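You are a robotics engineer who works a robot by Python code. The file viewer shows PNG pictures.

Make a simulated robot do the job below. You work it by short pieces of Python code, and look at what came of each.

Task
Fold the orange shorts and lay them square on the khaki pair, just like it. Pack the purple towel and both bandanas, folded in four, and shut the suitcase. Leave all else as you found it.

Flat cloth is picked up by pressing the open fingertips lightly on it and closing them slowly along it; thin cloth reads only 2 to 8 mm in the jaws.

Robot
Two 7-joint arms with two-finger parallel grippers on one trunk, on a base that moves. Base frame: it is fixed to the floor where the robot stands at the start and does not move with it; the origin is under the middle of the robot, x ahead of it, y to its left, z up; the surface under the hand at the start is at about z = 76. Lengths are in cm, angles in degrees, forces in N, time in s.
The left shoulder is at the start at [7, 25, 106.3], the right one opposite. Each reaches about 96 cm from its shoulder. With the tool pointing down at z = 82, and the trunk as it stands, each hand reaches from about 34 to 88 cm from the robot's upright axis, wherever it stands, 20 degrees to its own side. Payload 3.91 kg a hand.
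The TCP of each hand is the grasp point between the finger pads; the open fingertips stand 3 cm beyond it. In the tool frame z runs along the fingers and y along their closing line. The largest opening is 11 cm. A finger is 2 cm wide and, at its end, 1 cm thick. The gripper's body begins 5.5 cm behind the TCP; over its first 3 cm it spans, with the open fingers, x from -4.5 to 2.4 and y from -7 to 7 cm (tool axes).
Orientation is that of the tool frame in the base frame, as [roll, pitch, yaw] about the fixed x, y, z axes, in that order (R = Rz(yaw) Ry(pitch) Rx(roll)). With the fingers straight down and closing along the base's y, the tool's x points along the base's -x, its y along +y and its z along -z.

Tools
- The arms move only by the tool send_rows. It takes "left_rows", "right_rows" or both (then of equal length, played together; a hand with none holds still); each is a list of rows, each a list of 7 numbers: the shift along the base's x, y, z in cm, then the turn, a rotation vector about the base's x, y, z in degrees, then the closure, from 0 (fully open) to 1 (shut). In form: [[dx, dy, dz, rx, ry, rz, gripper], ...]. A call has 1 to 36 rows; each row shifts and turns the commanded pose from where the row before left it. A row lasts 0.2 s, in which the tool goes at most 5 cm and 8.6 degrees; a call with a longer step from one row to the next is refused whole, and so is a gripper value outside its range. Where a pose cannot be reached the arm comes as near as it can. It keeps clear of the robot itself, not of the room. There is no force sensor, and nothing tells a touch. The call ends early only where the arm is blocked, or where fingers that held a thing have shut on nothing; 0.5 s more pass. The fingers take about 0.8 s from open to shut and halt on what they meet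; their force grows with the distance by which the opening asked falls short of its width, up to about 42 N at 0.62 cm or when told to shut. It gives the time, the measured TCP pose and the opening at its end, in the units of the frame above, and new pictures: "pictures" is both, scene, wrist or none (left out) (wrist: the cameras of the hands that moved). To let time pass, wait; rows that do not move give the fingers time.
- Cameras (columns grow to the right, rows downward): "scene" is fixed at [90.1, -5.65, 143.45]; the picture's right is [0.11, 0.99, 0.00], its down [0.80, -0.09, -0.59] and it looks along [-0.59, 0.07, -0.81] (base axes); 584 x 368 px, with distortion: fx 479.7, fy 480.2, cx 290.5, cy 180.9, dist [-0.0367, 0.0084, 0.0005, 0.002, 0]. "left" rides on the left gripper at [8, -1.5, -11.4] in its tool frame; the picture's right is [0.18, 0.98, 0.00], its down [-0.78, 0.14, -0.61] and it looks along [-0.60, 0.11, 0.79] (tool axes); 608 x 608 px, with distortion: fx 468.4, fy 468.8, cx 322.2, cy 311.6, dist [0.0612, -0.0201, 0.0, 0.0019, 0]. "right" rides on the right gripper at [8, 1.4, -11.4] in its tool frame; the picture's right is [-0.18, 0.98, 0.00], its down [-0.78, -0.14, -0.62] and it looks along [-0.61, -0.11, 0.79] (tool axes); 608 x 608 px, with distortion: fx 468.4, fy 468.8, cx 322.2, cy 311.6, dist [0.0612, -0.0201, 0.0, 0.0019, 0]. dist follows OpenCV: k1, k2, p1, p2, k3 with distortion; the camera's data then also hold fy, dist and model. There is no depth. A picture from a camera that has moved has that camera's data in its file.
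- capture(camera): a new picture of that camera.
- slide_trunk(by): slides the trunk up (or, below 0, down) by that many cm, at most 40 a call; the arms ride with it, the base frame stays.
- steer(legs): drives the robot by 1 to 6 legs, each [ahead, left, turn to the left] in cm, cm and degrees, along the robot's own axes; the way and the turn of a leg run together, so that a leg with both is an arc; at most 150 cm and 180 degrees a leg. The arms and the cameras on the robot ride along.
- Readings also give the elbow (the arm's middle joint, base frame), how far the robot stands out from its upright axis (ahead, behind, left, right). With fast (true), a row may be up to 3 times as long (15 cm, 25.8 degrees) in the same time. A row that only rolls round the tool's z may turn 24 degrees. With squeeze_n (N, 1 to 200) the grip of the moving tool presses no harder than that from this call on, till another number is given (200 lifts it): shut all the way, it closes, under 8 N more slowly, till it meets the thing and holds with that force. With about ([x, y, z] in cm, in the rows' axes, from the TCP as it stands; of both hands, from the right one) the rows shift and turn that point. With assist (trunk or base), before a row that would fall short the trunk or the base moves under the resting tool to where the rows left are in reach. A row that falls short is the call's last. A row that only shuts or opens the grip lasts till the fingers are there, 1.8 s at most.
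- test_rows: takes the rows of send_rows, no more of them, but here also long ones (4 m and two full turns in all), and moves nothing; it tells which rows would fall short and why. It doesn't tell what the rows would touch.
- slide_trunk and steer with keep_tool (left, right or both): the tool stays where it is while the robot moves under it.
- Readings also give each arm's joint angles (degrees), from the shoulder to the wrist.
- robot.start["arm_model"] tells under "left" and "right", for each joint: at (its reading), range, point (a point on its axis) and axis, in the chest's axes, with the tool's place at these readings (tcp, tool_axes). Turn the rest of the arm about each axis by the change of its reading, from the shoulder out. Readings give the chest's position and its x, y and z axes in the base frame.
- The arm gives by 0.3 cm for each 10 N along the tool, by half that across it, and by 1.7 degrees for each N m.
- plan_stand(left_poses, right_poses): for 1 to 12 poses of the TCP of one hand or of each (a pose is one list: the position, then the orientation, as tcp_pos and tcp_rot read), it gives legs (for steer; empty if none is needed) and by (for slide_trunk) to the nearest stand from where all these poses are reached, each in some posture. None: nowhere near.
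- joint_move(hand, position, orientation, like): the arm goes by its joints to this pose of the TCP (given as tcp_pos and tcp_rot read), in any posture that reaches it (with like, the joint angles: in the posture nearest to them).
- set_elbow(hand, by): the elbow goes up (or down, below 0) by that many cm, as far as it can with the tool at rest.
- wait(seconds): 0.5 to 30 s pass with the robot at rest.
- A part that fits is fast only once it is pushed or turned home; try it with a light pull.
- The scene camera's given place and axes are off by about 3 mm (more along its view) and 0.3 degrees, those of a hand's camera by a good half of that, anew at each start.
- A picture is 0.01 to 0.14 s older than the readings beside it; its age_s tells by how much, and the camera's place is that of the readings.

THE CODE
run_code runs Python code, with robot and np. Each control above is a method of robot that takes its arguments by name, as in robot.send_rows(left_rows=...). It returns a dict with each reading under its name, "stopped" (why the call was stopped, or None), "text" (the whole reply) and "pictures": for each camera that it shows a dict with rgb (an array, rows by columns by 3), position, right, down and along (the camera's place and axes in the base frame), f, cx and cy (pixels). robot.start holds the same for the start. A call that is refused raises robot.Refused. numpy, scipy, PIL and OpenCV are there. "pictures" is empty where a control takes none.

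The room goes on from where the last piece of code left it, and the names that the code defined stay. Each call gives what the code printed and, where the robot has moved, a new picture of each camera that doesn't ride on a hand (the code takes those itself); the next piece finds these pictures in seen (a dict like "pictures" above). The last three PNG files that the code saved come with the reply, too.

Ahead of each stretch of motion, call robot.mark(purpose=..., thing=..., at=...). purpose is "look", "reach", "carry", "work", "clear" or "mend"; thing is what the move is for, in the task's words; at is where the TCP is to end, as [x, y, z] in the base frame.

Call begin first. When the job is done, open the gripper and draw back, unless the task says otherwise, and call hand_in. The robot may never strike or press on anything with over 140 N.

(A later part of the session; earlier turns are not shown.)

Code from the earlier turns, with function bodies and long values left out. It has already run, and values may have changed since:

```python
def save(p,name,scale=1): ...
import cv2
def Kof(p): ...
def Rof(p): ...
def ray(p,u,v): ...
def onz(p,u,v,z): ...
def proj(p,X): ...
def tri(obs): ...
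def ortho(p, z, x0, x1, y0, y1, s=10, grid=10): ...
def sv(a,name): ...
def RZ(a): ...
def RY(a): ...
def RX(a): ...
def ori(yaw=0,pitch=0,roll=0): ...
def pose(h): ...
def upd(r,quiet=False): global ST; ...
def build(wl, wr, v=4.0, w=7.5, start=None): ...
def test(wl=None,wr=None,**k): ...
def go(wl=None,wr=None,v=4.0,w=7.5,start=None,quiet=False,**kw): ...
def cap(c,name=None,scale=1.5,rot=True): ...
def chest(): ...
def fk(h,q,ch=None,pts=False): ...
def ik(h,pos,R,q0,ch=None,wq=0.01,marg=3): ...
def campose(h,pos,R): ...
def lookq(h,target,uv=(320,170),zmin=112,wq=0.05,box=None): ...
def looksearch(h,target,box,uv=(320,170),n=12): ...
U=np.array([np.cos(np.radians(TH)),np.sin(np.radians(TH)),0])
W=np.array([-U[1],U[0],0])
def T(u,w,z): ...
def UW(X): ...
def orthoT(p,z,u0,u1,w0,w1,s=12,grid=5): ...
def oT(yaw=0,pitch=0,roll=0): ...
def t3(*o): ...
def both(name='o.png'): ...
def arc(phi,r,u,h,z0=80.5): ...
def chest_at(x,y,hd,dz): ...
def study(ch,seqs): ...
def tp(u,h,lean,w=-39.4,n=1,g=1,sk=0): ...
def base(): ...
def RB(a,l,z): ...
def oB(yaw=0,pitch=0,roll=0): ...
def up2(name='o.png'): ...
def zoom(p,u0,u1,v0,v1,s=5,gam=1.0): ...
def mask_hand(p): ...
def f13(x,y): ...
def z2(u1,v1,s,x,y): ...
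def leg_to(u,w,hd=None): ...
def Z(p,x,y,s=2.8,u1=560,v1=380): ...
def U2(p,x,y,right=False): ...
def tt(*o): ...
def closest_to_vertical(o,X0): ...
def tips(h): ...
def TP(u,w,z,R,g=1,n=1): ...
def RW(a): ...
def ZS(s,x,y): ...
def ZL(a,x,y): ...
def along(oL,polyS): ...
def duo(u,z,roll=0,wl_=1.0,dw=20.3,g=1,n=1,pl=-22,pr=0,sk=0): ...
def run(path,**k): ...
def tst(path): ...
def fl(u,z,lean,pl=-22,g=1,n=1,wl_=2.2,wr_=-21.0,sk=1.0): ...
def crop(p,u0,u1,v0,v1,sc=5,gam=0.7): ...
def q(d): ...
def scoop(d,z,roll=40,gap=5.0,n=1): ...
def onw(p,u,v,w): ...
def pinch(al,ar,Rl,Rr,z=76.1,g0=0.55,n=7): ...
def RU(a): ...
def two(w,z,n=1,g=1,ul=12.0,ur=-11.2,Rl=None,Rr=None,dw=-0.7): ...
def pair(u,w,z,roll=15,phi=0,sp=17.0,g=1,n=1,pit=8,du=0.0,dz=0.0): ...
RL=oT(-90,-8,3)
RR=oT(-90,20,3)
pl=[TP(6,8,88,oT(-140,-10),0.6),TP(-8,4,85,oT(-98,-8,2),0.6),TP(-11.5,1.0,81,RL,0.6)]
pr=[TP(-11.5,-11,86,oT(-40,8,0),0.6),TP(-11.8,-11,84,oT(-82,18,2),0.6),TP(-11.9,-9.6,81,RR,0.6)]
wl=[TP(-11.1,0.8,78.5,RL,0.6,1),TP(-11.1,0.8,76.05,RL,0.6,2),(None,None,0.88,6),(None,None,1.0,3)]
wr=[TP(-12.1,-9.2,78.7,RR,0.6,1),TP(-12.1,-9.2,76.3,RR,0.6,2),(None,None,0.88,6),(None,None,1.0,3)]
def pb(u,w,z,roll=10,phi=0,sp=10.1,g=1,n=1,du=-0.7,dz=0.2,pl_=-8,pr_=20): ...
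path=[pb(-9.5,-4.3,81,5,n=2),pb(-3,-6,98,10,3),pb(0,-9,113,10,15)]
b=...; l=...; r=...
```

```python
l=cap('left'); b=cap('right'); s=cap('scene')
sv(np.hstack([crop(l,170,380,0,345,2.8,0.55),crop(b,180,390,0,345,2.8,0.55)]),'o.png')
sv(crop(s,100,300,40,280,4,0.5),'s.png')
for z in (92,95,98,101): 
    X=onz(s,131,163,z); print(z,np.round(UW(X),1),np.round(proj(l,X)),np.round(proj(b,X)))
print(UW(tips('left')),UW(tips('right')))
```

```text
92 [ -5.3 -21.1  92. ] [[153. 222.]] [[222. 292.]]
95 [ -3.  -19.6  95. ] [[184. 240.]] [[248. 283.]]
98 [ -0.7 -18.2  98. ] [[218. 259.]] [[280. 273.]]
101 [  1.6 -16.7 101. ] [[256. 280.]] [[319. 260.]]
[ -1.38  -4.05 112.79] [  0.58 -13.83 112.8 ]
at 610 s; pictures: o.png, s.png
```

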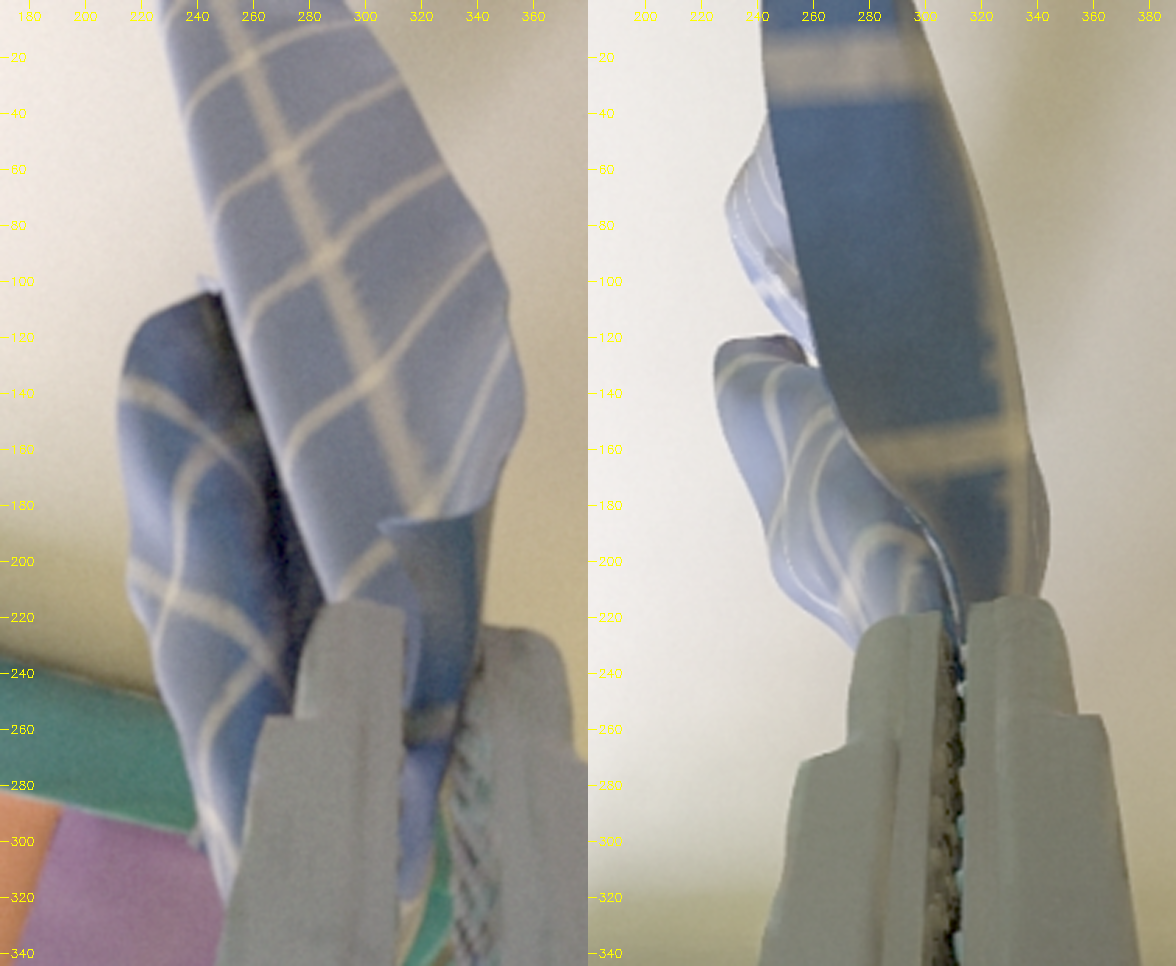

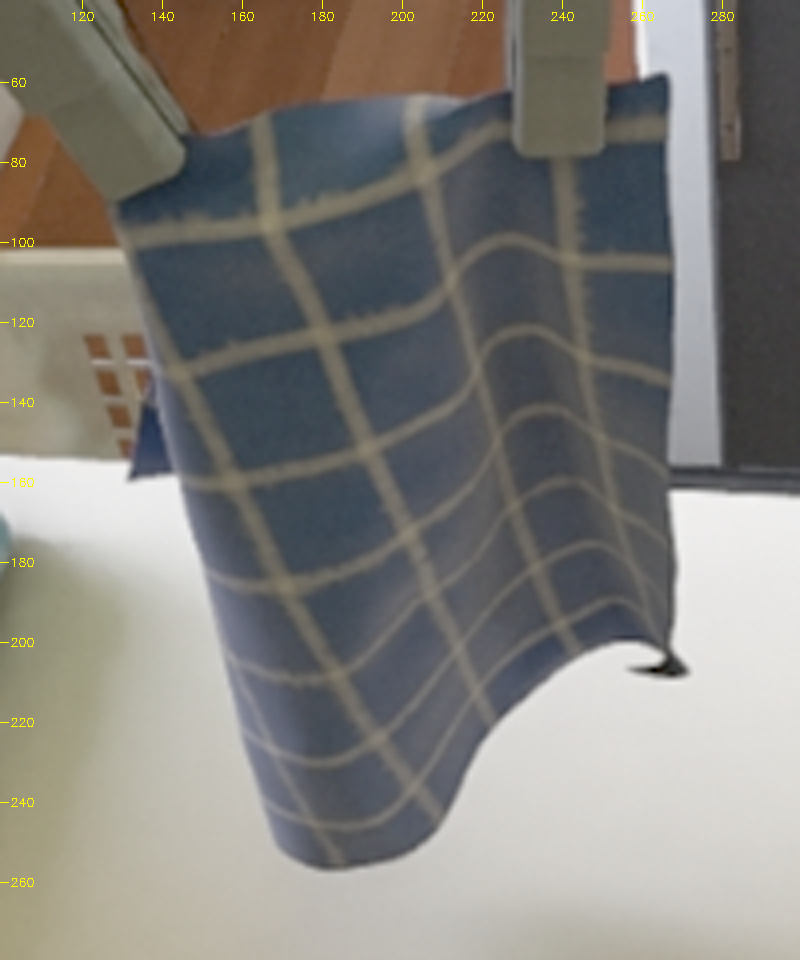

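```python
robot.mark(purpose='mend',thing='blue bandana',at=[float(x) for x in pb(12,-1,79)[0][0]])
path=[pb(-11,0,106.5,5,0,n=4),pb(-10,0,103,5,0,n=2),pb(-3,0,97,0,0,n=3),pb(5,0,88,0,0,n=3),pb(12,0,79.5,0,0,n=3)]
r=tst(path)
if 'short' not in r['text']:
    r=run(path)
    l=cap('left'); b=cap('right'); s=cap('scene')
    sv(crop(s,130,350,150,368,4.5,0.6),'s.png')
```

```text
17 rows: every row is in reach
t 615.0 stopped None
  left [68.84, -0.03, 82.51] [179.9, 7.8, 79.5] gap 0.81 J [83.9, 24.0, -99.6, 81.8, 90.0, -70.4, -32.7] elb [53.98, 35.5, 109.98]
  right [66.04, -11.28, 82.51] [179.9, -20.0, 79.3] gap 0.18 J [94.0, 22.6, -117.1, 83.9, -69.9, 48.3, -38.0] elb [40.58, -41.51, 116.01]
at 615 s; pictures: scene, s.png
```

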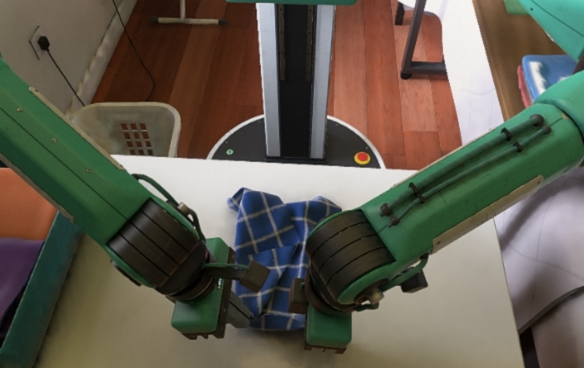

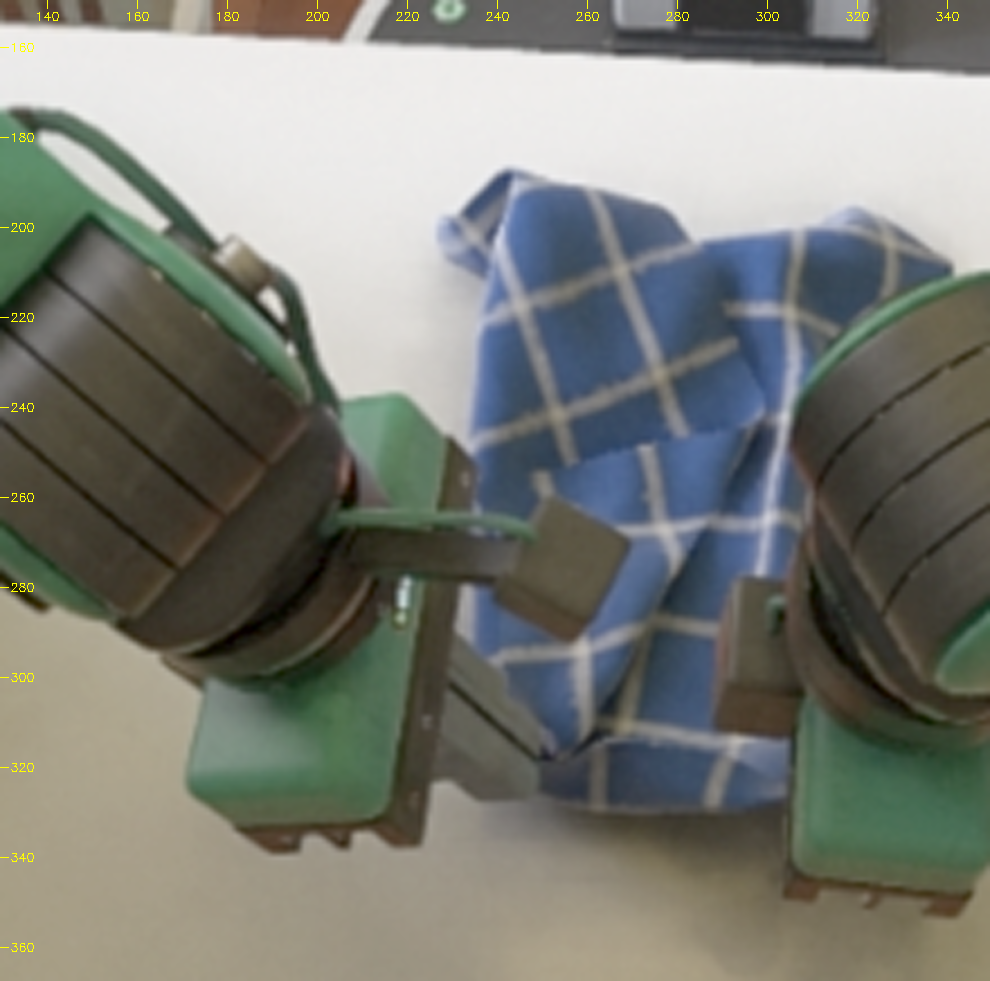

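```python
b=cap('right')
sv(crop(b,0,608,0,380,1.5,0.65),'o2.png')
pr=[TP(11.3,-5.5,79.7,oT(-90,20,0),0.65,3),TP(9,-9,85,oT(-80,15),0.6,2),TP(-5,-11,88,oT(0,-8),0.6)]
r=go(None,pr,w=8.4)
b=cap('right'); s=cap('scene')
sv(zoom(b,0,608,0,380,1.8,0.7),'o.png')
sv(crop(s,150,350,150,368,4.5,0.6),'s.png')
```

```text
t 618.3 stopped None
  left [68.86, -0.02, 82.49] [179.8, 7.8, 79.5] gap 0.81 J [83.8, 24.0, -99.6, 81.6, 90.0, -70.4, -32.8] elb [53.98, 35.5, 109.98]
  right [48.68, -13.05, 91.1] [-179.8, 8.4, 169.8] gap 4.38 J [110.9, 28.1, -120.3, 122.4, -93.7, 63.8, -87.9] elb [36.49, -44.51, 126.3]
at 618 s; pictures: scene, o2.png, o.png, s.png
```

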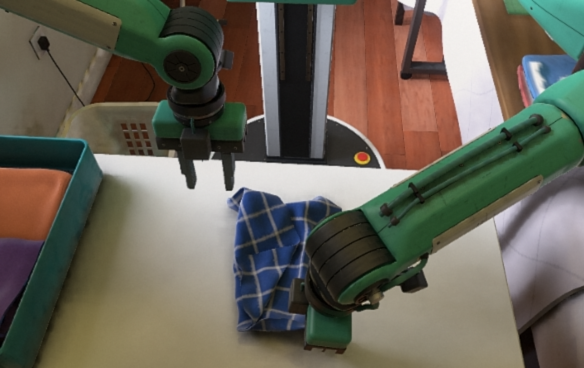

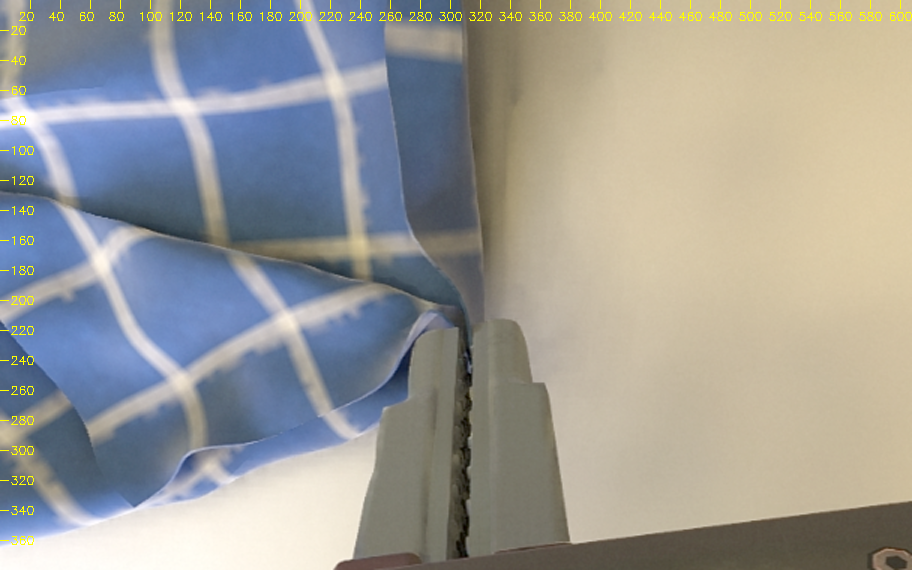

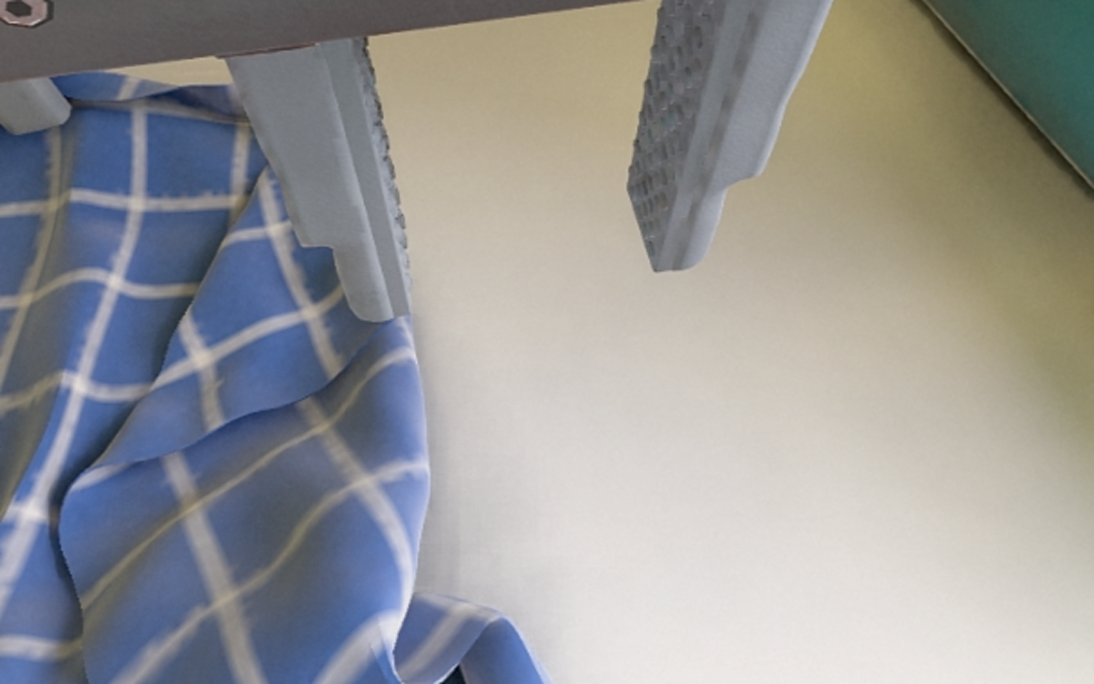

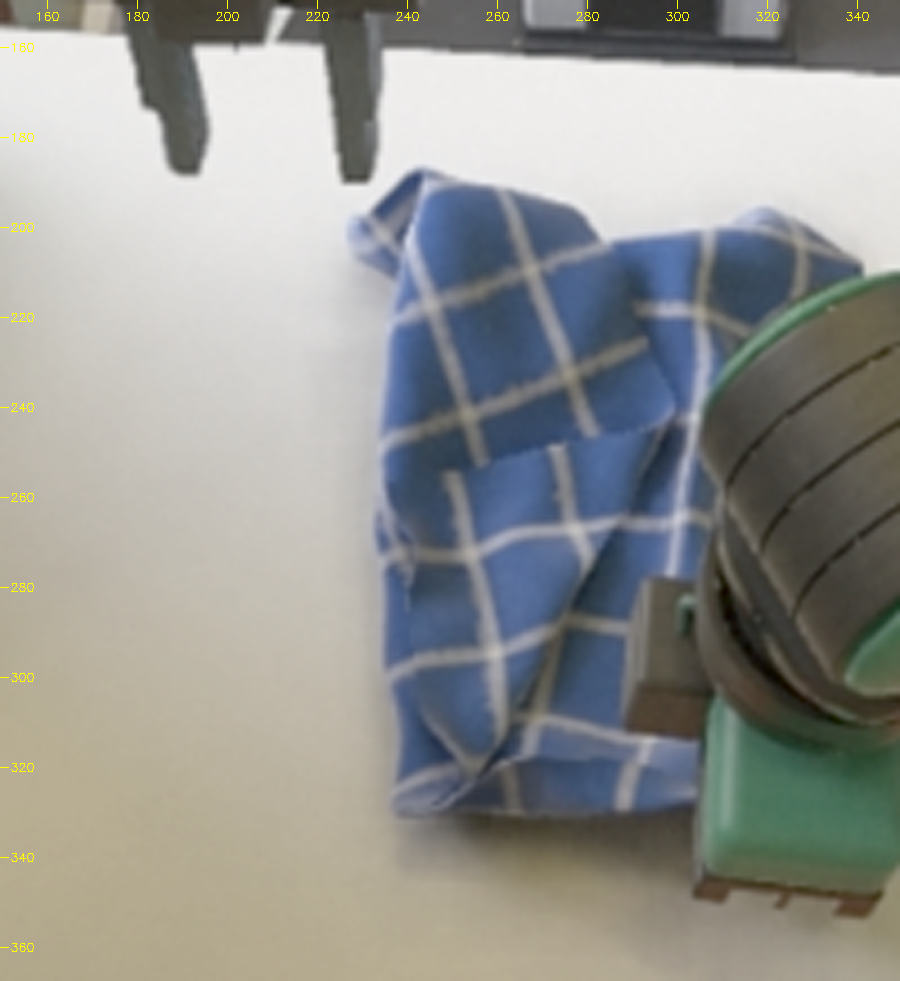

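```python
l=cap('left')
sv(np.hstack([crop(b,440,608,0,200,4.5,0.65),crop(s,240,330,200,290,10,0.6)]),'o.png')
sv(crop(l,0,400,0,380,2.4,0.65),'o2.png')
print(tt((s,299,242),(b,573,100)))
```

```text
(array([-2.84,  2.05, 76.94]), [0.46, 0.46])
at 618 s; pictures: o.png, o2.png
```

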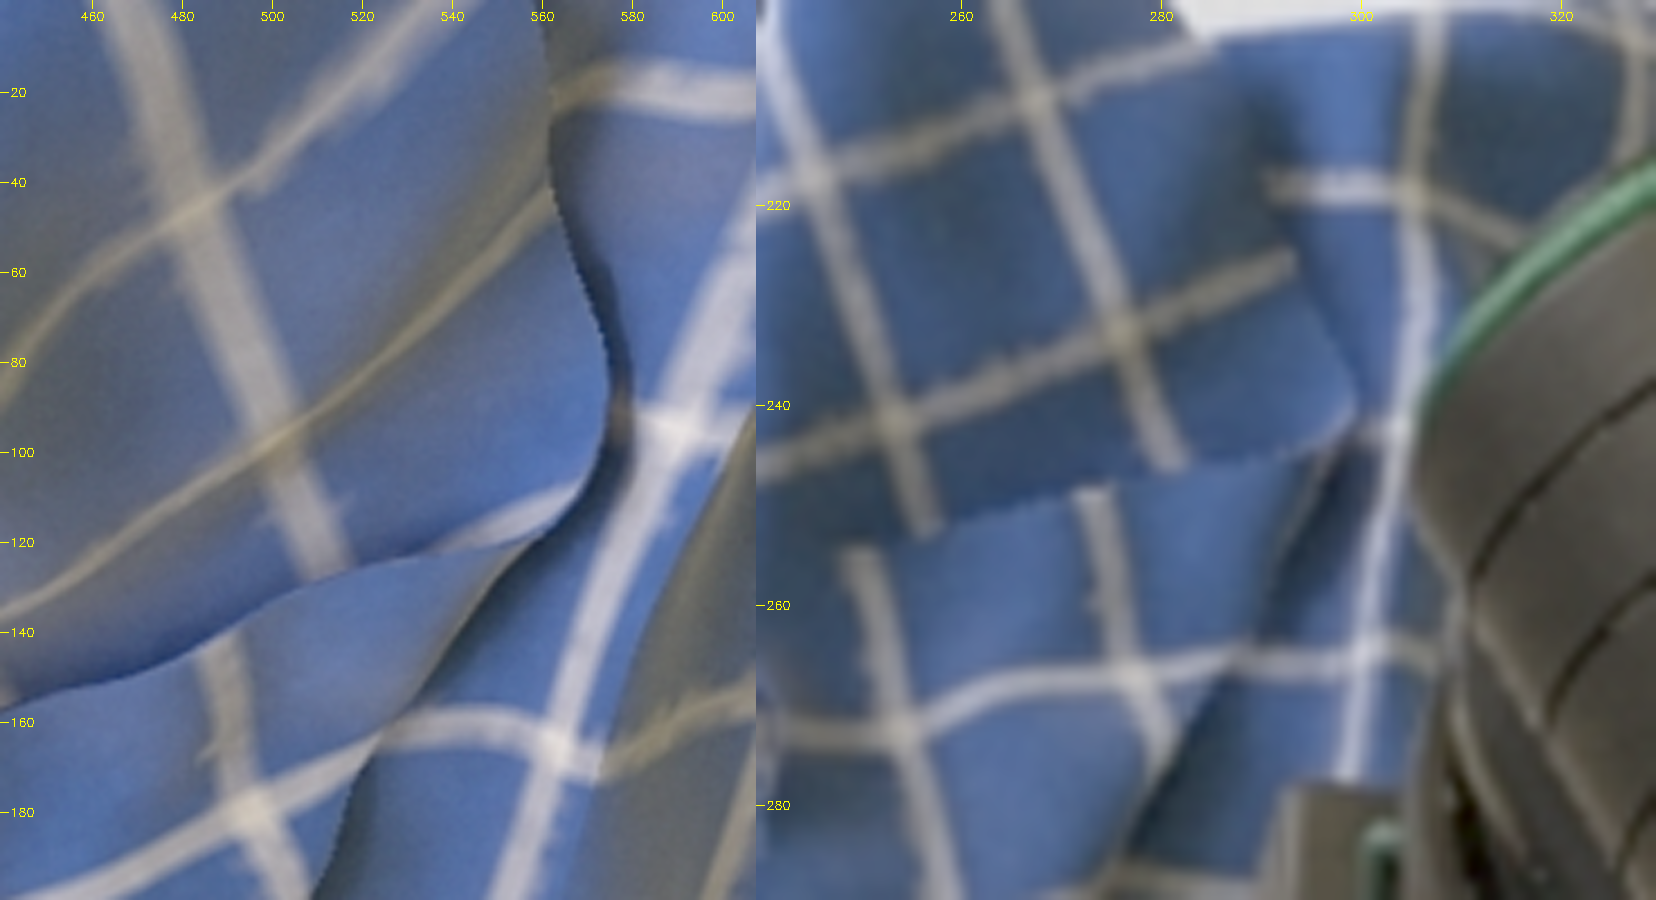

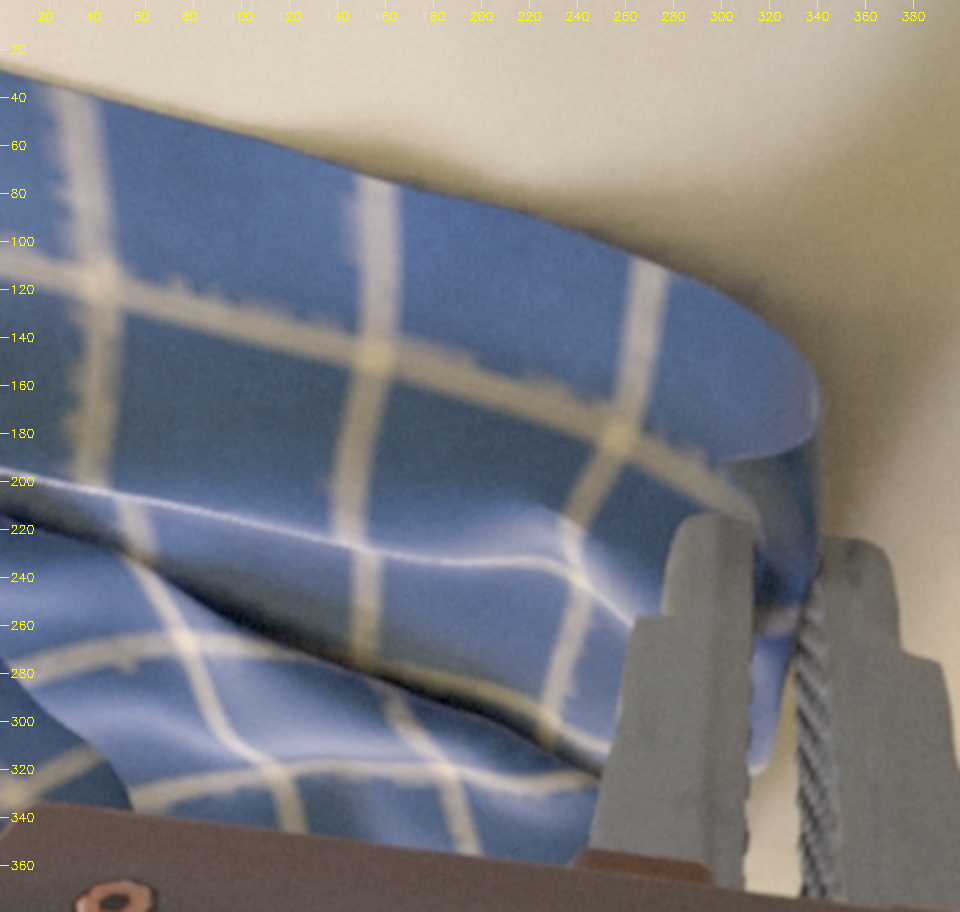

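```python
robot.mark(purpose='mend',thing='blue bandana',at=[float(x) for x in TP(0,6,120,oT(-90))[0]])
pl=[TP(2,6,106,oT(-90,0))]
pr=[TP(-3,-18,88,oT(-75,25),0.5)]
r=test(pl,pr)
if 'short' not in r['text']:
    r=go(pl,pr,quiet=True)
    upd(robot.slide_trunk(by=14))
    pr=[TP(-2,-17,97,oT(-95,88),0.45)]
    r=test(None,pr)
    if 'short' not in r['text']:
        r=go(None,pr)
    b=cap('right'); s=cap('scene')
    sv(np.hstack([crop(s,200,470,0,300,3,0.6),cv2.resize(crop(b,150,500,0,350,2.5,0.7),(900,900))]),'o.png')
```

```text
11 rows: every row is in reach
t 624.1 stopped None
  left [59.13, 2.29, 122.91] [-179.8, 0.1, 79.6] gap 0.81 J [106.9, 28.6, -90.8, 100.5, 105.9, -94.3, -17.7] elb [52.01, 38.81, 138.79]
  right [49.89, -21.64, 104.67] [-180.0, -25.1, 94.4] gap 5.52 J [105.6, 50.4, -119.5, 114.4, -66.8, 53.3, -53.8] elb [26.4, -55.21, 134.6]
9 rows: every row is in reach
t 626.6 stopped None
  left [59.05, 2.25, 123.02] [-179.9, 0.0, 79.6] gap 0.81 J [106.8, 28.5, -90.8, 100.5, 105.8, -94.3, -17.7] elb [51.98, 38.79, 138.89]
  right [50.12, -22.42, 97.15] [-178.1, -88.2, 72.3] gap 6.12 J [47.6, 60.3, -82.0, 99.7, -3.1, 45.4, -123.7] elb [15.88, -57.5, 114.19]
at 627 s; pictures: scene, o.png
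```

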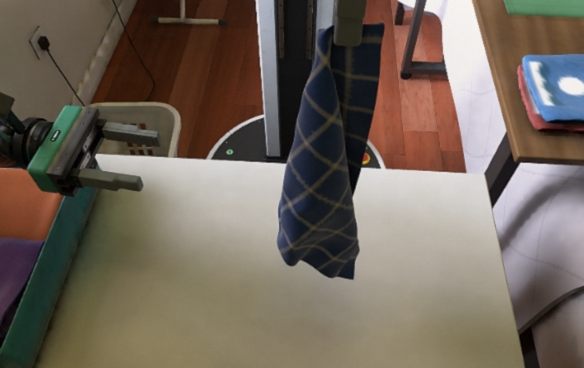

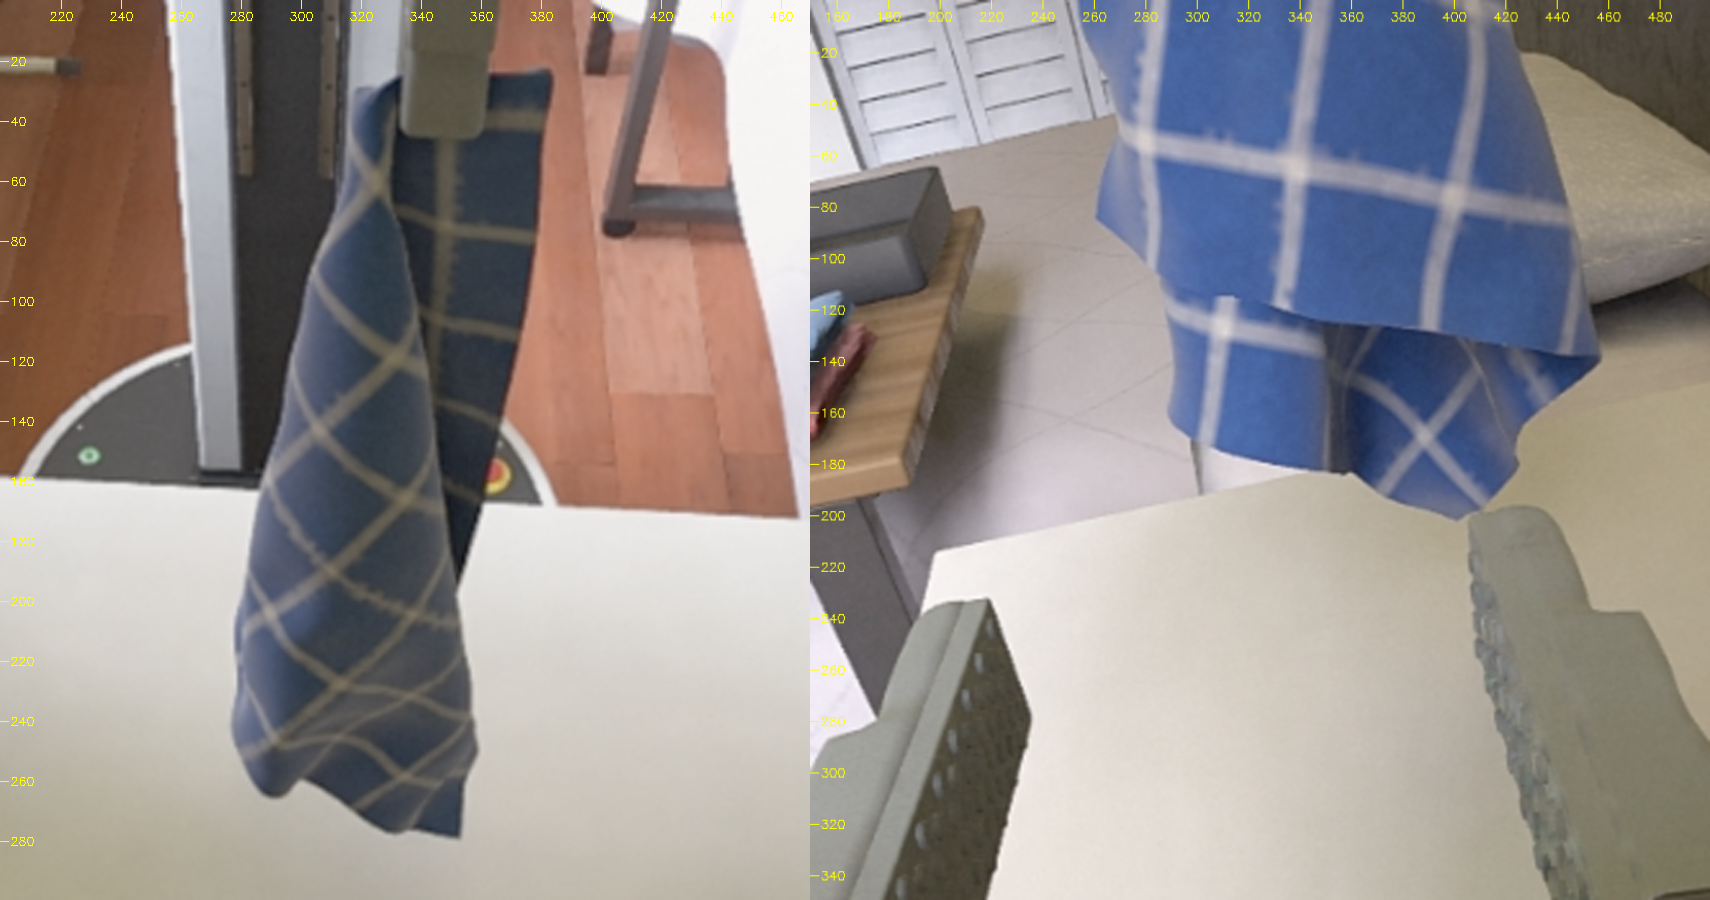

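```python
pl=[TP(0,6,120,oT(-5,0),1,10)]
r=go(pl,None,w=8.5)
upd(robot.wait(seconds=1.5),True)
b=cap('right'); s=cap('scene')
sv(np.hstack([crop(s,200,470,0,300,3,0.6),cv2.resize(crop(b,150,500,0,350,2.5,0.7),(900,900))]),'o.png')
```

```text
t 629.1 stopped None
  left [57.06, 2.64, 123.05] [179.9, 0.1, 164.6] gap 0.21 J [113.2, 29.1, -97.8, 104.3, 110.2, -88.7, 68.3] elb [50.7, 39.4, 142.41]
  right [50.12, -22.42, 97.16] [-178.4, -88.1, 72.6] gap 6.12 J [47.7, 60.3, -82.1, 99.7, -3.2, 45.4, -123.5] elb [15.88, -57.5, 114.19]
at 631 s; pictures: scene, o.png
```

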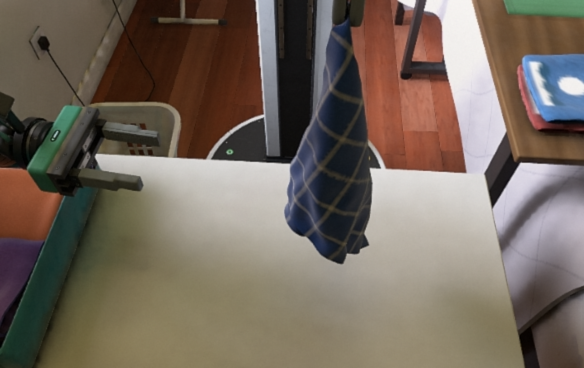

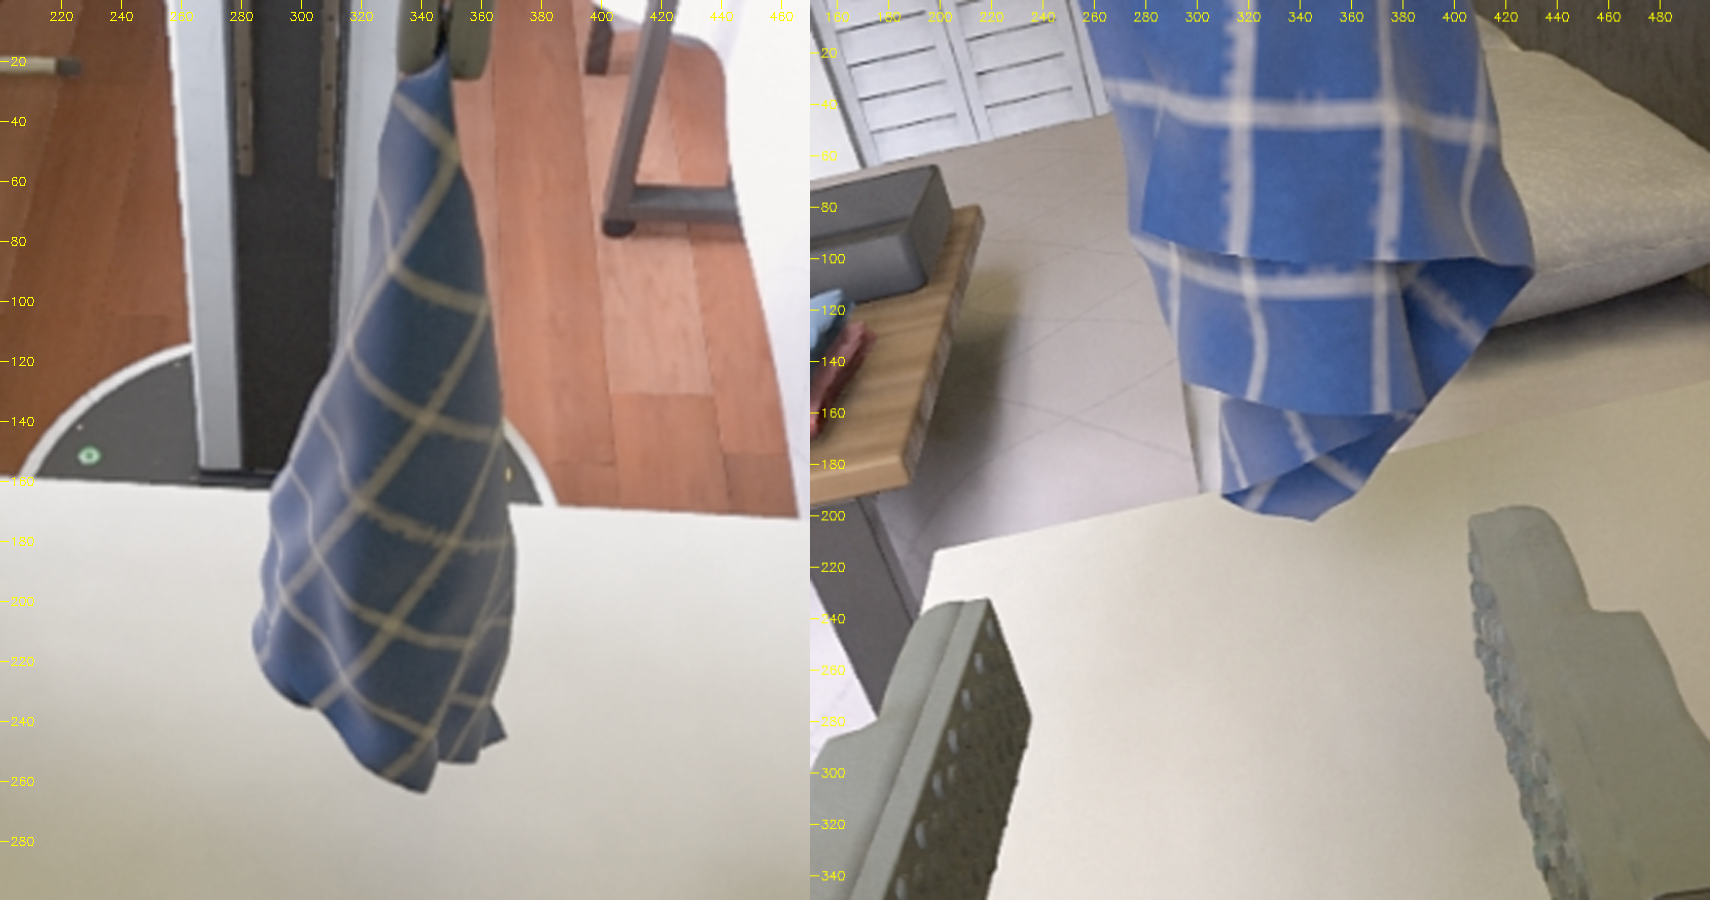

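```python
upd(robot.wait(seconds=2),True)
b=cap('right'); s=cap('scene'); l=cap('left')
sv(np.hstack([crop(s,200,470,0,300,3,0.6),cv2.resize(crop(b,150,500,0,350,2.5,0.7),(900,900))]),'o.png')
sv(zoom(l,150,500,0,350,2.5,0.65),'o2.png')
```

```text
at 633 s; pictures: scene, o.png, o2.png
```

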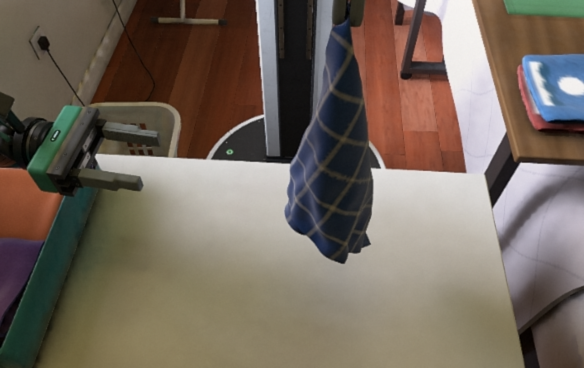

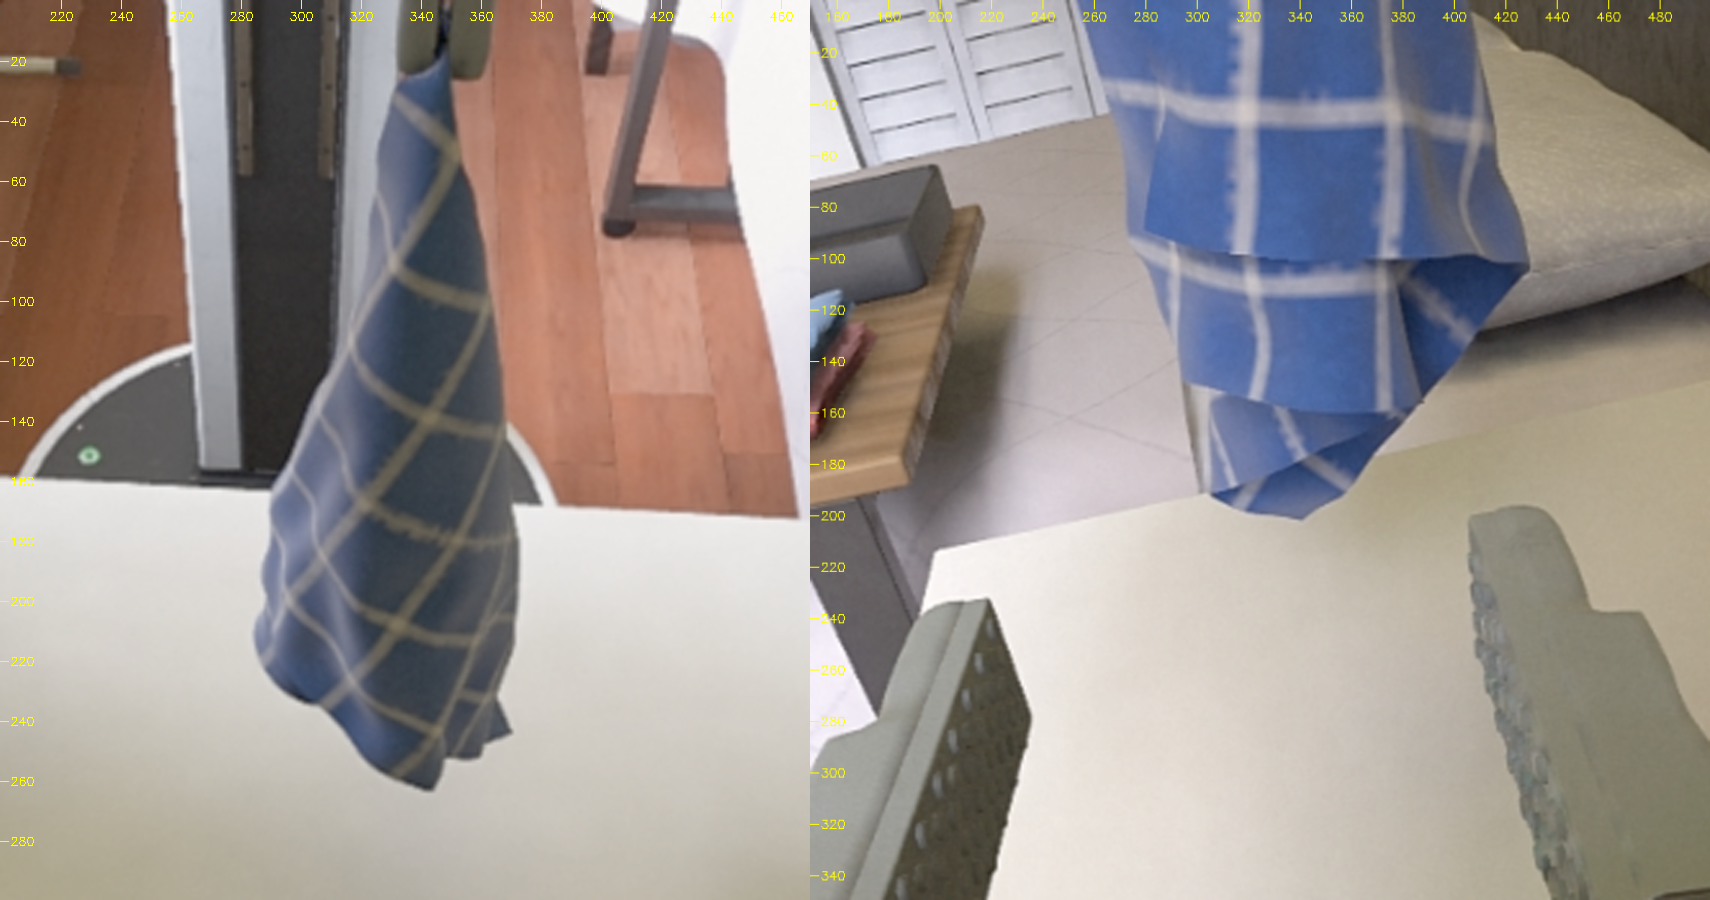

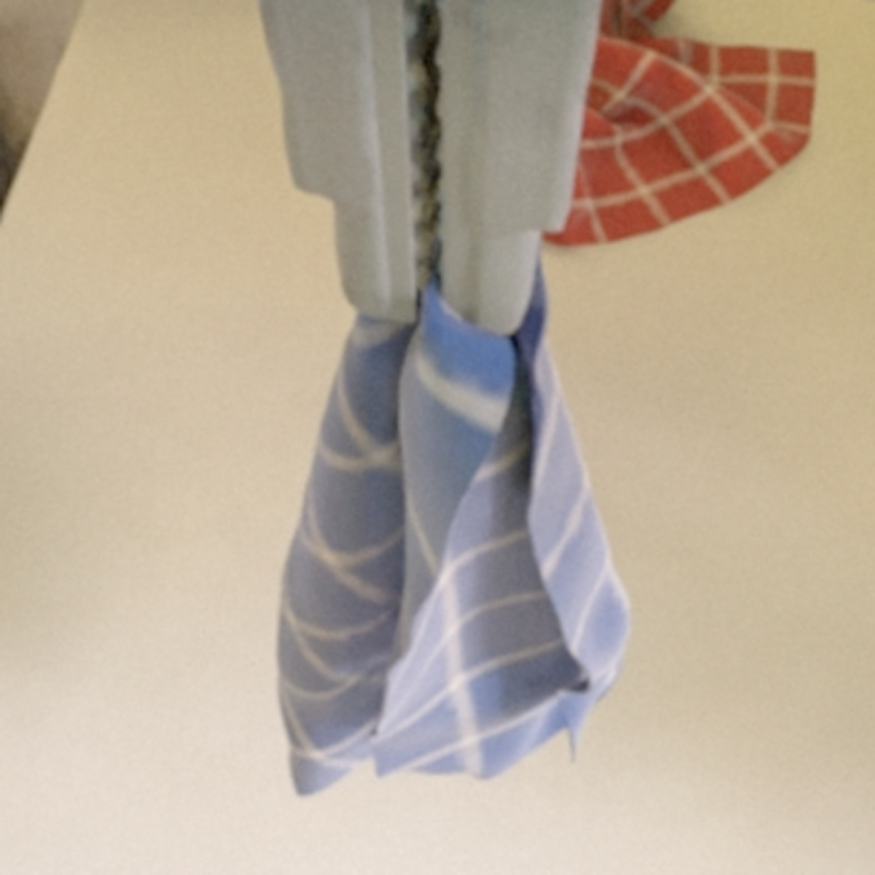

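```python
print('outer',tt((l,270.8,46),(b,280,90)))
for q_ in [(273,90),(295,148),(262,0),(266,35)]: print('inner?',q_,tt((l,348.8,39.2),(b,*q_)))
print('kink',tt((l,265,76),(b,288,35)))
sv(np.hstack([crop(l,235,400,15,150,5.5,0.6),cv2.resize(crop(b,245,345,0,170,4.5,0.7),(436,742))]),'o.png')
```

```text
outer (array([-2.46,  2.21, 97.38]), [0.44, 0.44])
inner? (273, 90) (array([-3.15,  7.56, 96.17]), [0.44, 0.44])
inner? (295, 148) (array([-2.48,  7.86, 91.46]), [0.43, 0.43])
inner? (262, 0) (array([ -3.2 ,   7.28, 101.63]), [0.27, 0.27])
inner? (266, 35) (array([-3.19,  7.39, 99.66]), [0.01, 0.01])
kink (array([ -1.23,   2.12, 100.3 ]), [0.46, 0.46])
at 633 s; pictures: o.png
```

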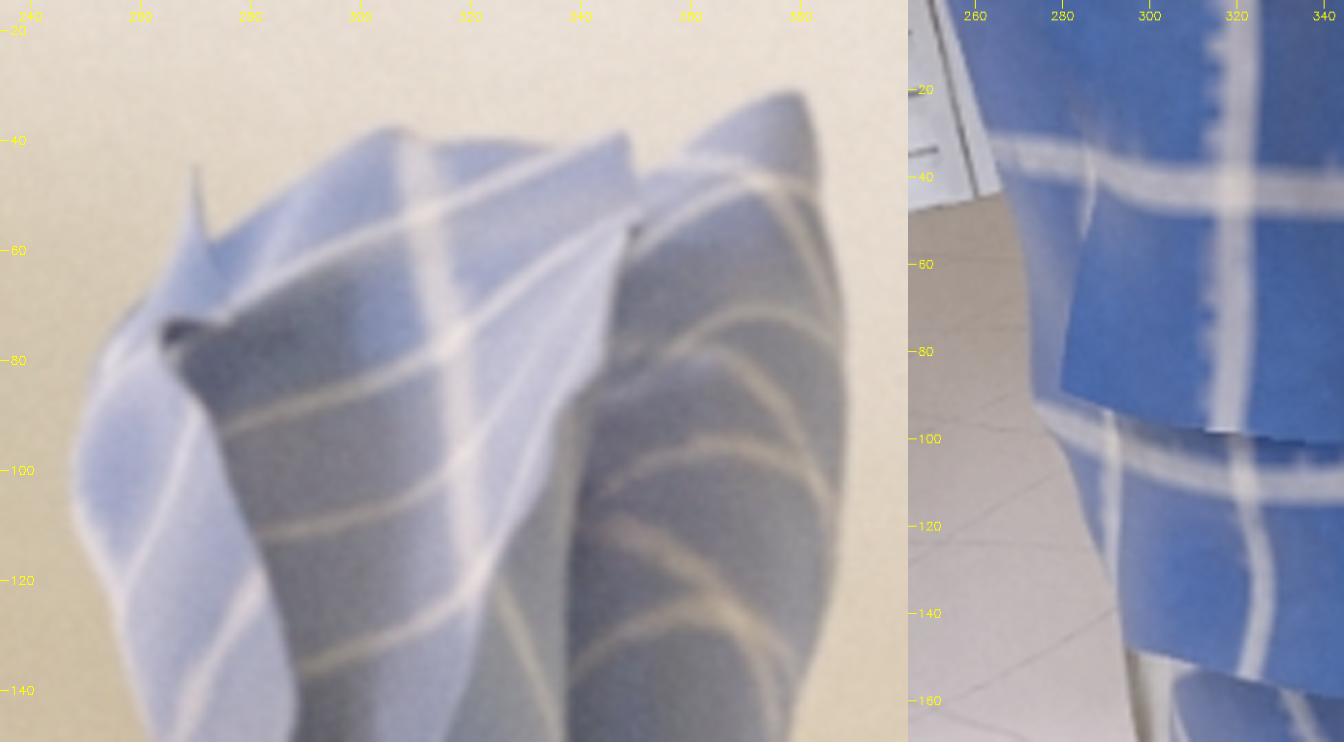

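```python
Rg=oT(-160,72)
dg=Rg.as_matrix()[:,2]; dT=np.array([dg@np.array(U),dg@np.array(W),dg[2]]); print(dT)
cg=np.array([-0.5,1.9,98.3])
pr=[TP(-6,-10,99,oT(-125,78),0.6),TP(*(cg-6.5*dT),Rg,0.68)]
r=test(None,pr+[TP(*cg,Rg,0.68)])
if 'short' not in r['text']:
    robot.mark(purpose='reach',thing='blue bandana',at=[float(x) for x in TP(*cg,Rg)[0]])
    r=go(None,pr)
    b=cap('right'); s=cap('scene'); l=cap('left')
    sv(np.hstack([crop(l,200,450,0,200,3.5,0.6),cv2.resize(crop(b,150,500,0,350,2,0.7),(700,700))]),'o.png')
```

```text
[ 0.89  0.33 -0.31]
12 rows: every row is in reach
t 635.9 stopped None
  left [57.07, 2.69, 123.05] [179.9, 0.0, 164.3] gap 0.21 J [113.2, 29.1, -97.8, 104.1, 110.2, -88.8, 68.0] elb [50.69, 39.41, 142.32]
  right [46.92, -2.68, 101.2] [179.9, -71.9, 9.5] gap 3.42 J [4.3, 15.5, -54.3, 132.3, -31.4, -64.2, -139.9] elb [8.4, -31.0, 89.6]
at 636 s; pictures: scene, o.png
```

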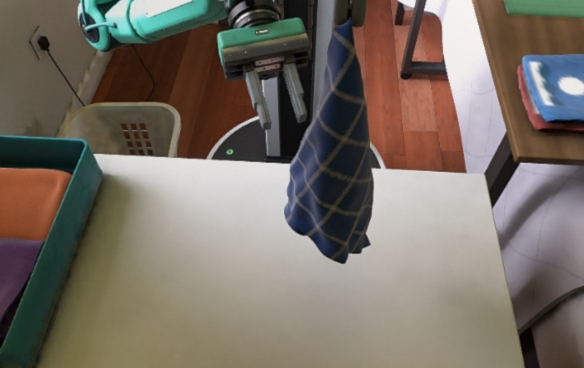

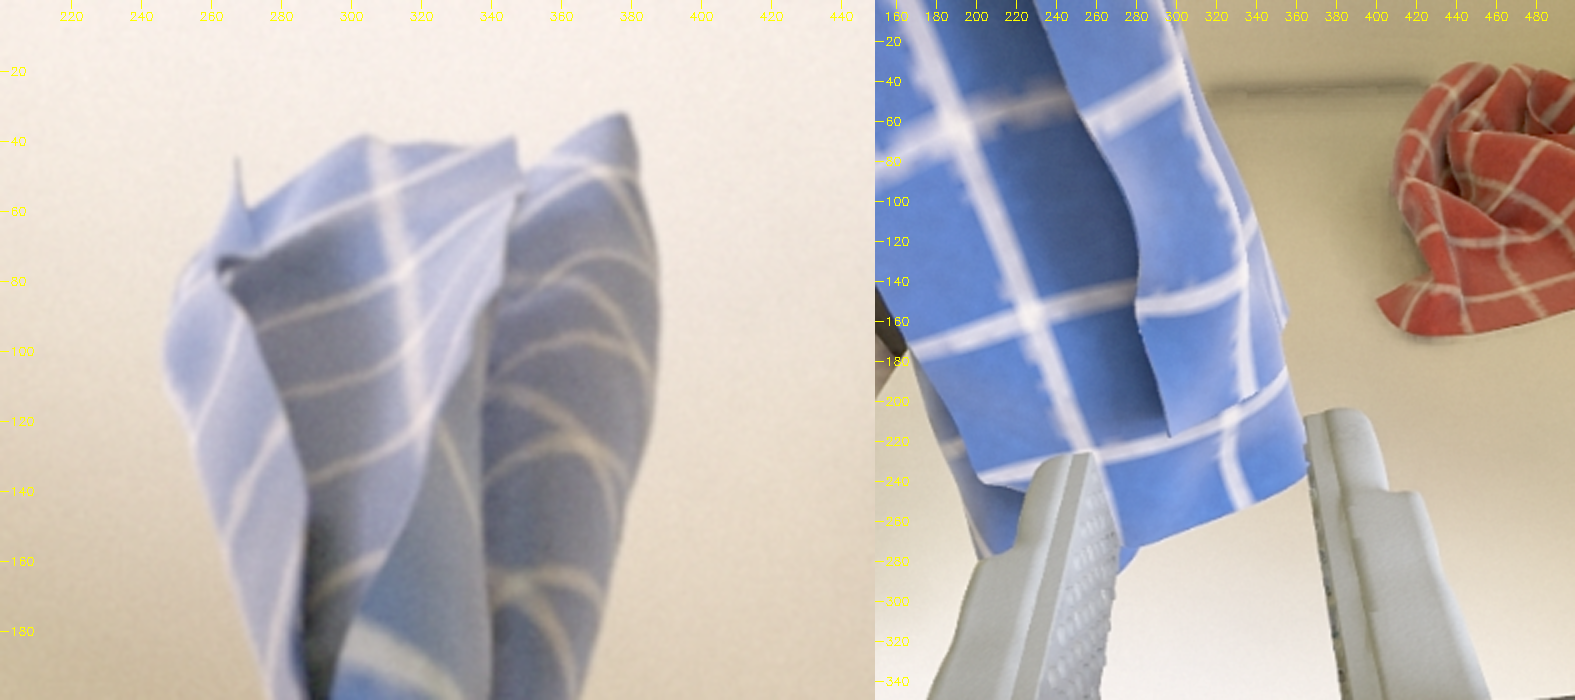

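```python
X,e=tt((l,267.5,45),(b,296,218)); print(X,e)
X2=UW(np.array(b['position'])+ray(b,296,218)*np.linalg.norm(T(*X)-np.array(b['position']))/np.linalg.norm(ray(b,296,218))); print(X2)
cg=X2+2.0*dT+np.array([0,-0.45,1.3]); print(cg)
r=go(None,[TP(*cg,Rg,0.72,4)],quiet=True)
b0=cap('right')
r=go(None,[(None,None,1.0,4)])
b=cap('right'); l=cap('left')
sv(np.hstack([crop(b0,150,500,0,350,2,0.7),crop(b,150,500,0,350,2,0.7)]),'o.png')
```

```text
[-2.28  2.44 97.17] [0.38, 0.38]
[-2.52  2.73 97.1 ]
[-0.73  2.93 97.78]
t 644.9 stopped None
  left [57.07, 2.79, 123.04] [-180.0, 0.0, 164.3] gap 0.21 J [113.2, 29.1, -97.8, 104.1, 110.2, -88.8, 68.0] elb [50.69, 39.41, 142.32]
  right [52.98, -0.65, 98.71] [-180.0, -72.1, 9.9] gap 0.18 J [10.0, 12.1, -53.3, 121.4, -28.8, -59.3, -137.7] elb [12.71, -29.52, 89.8]
at 645 s; pictures: scene, o.png
```

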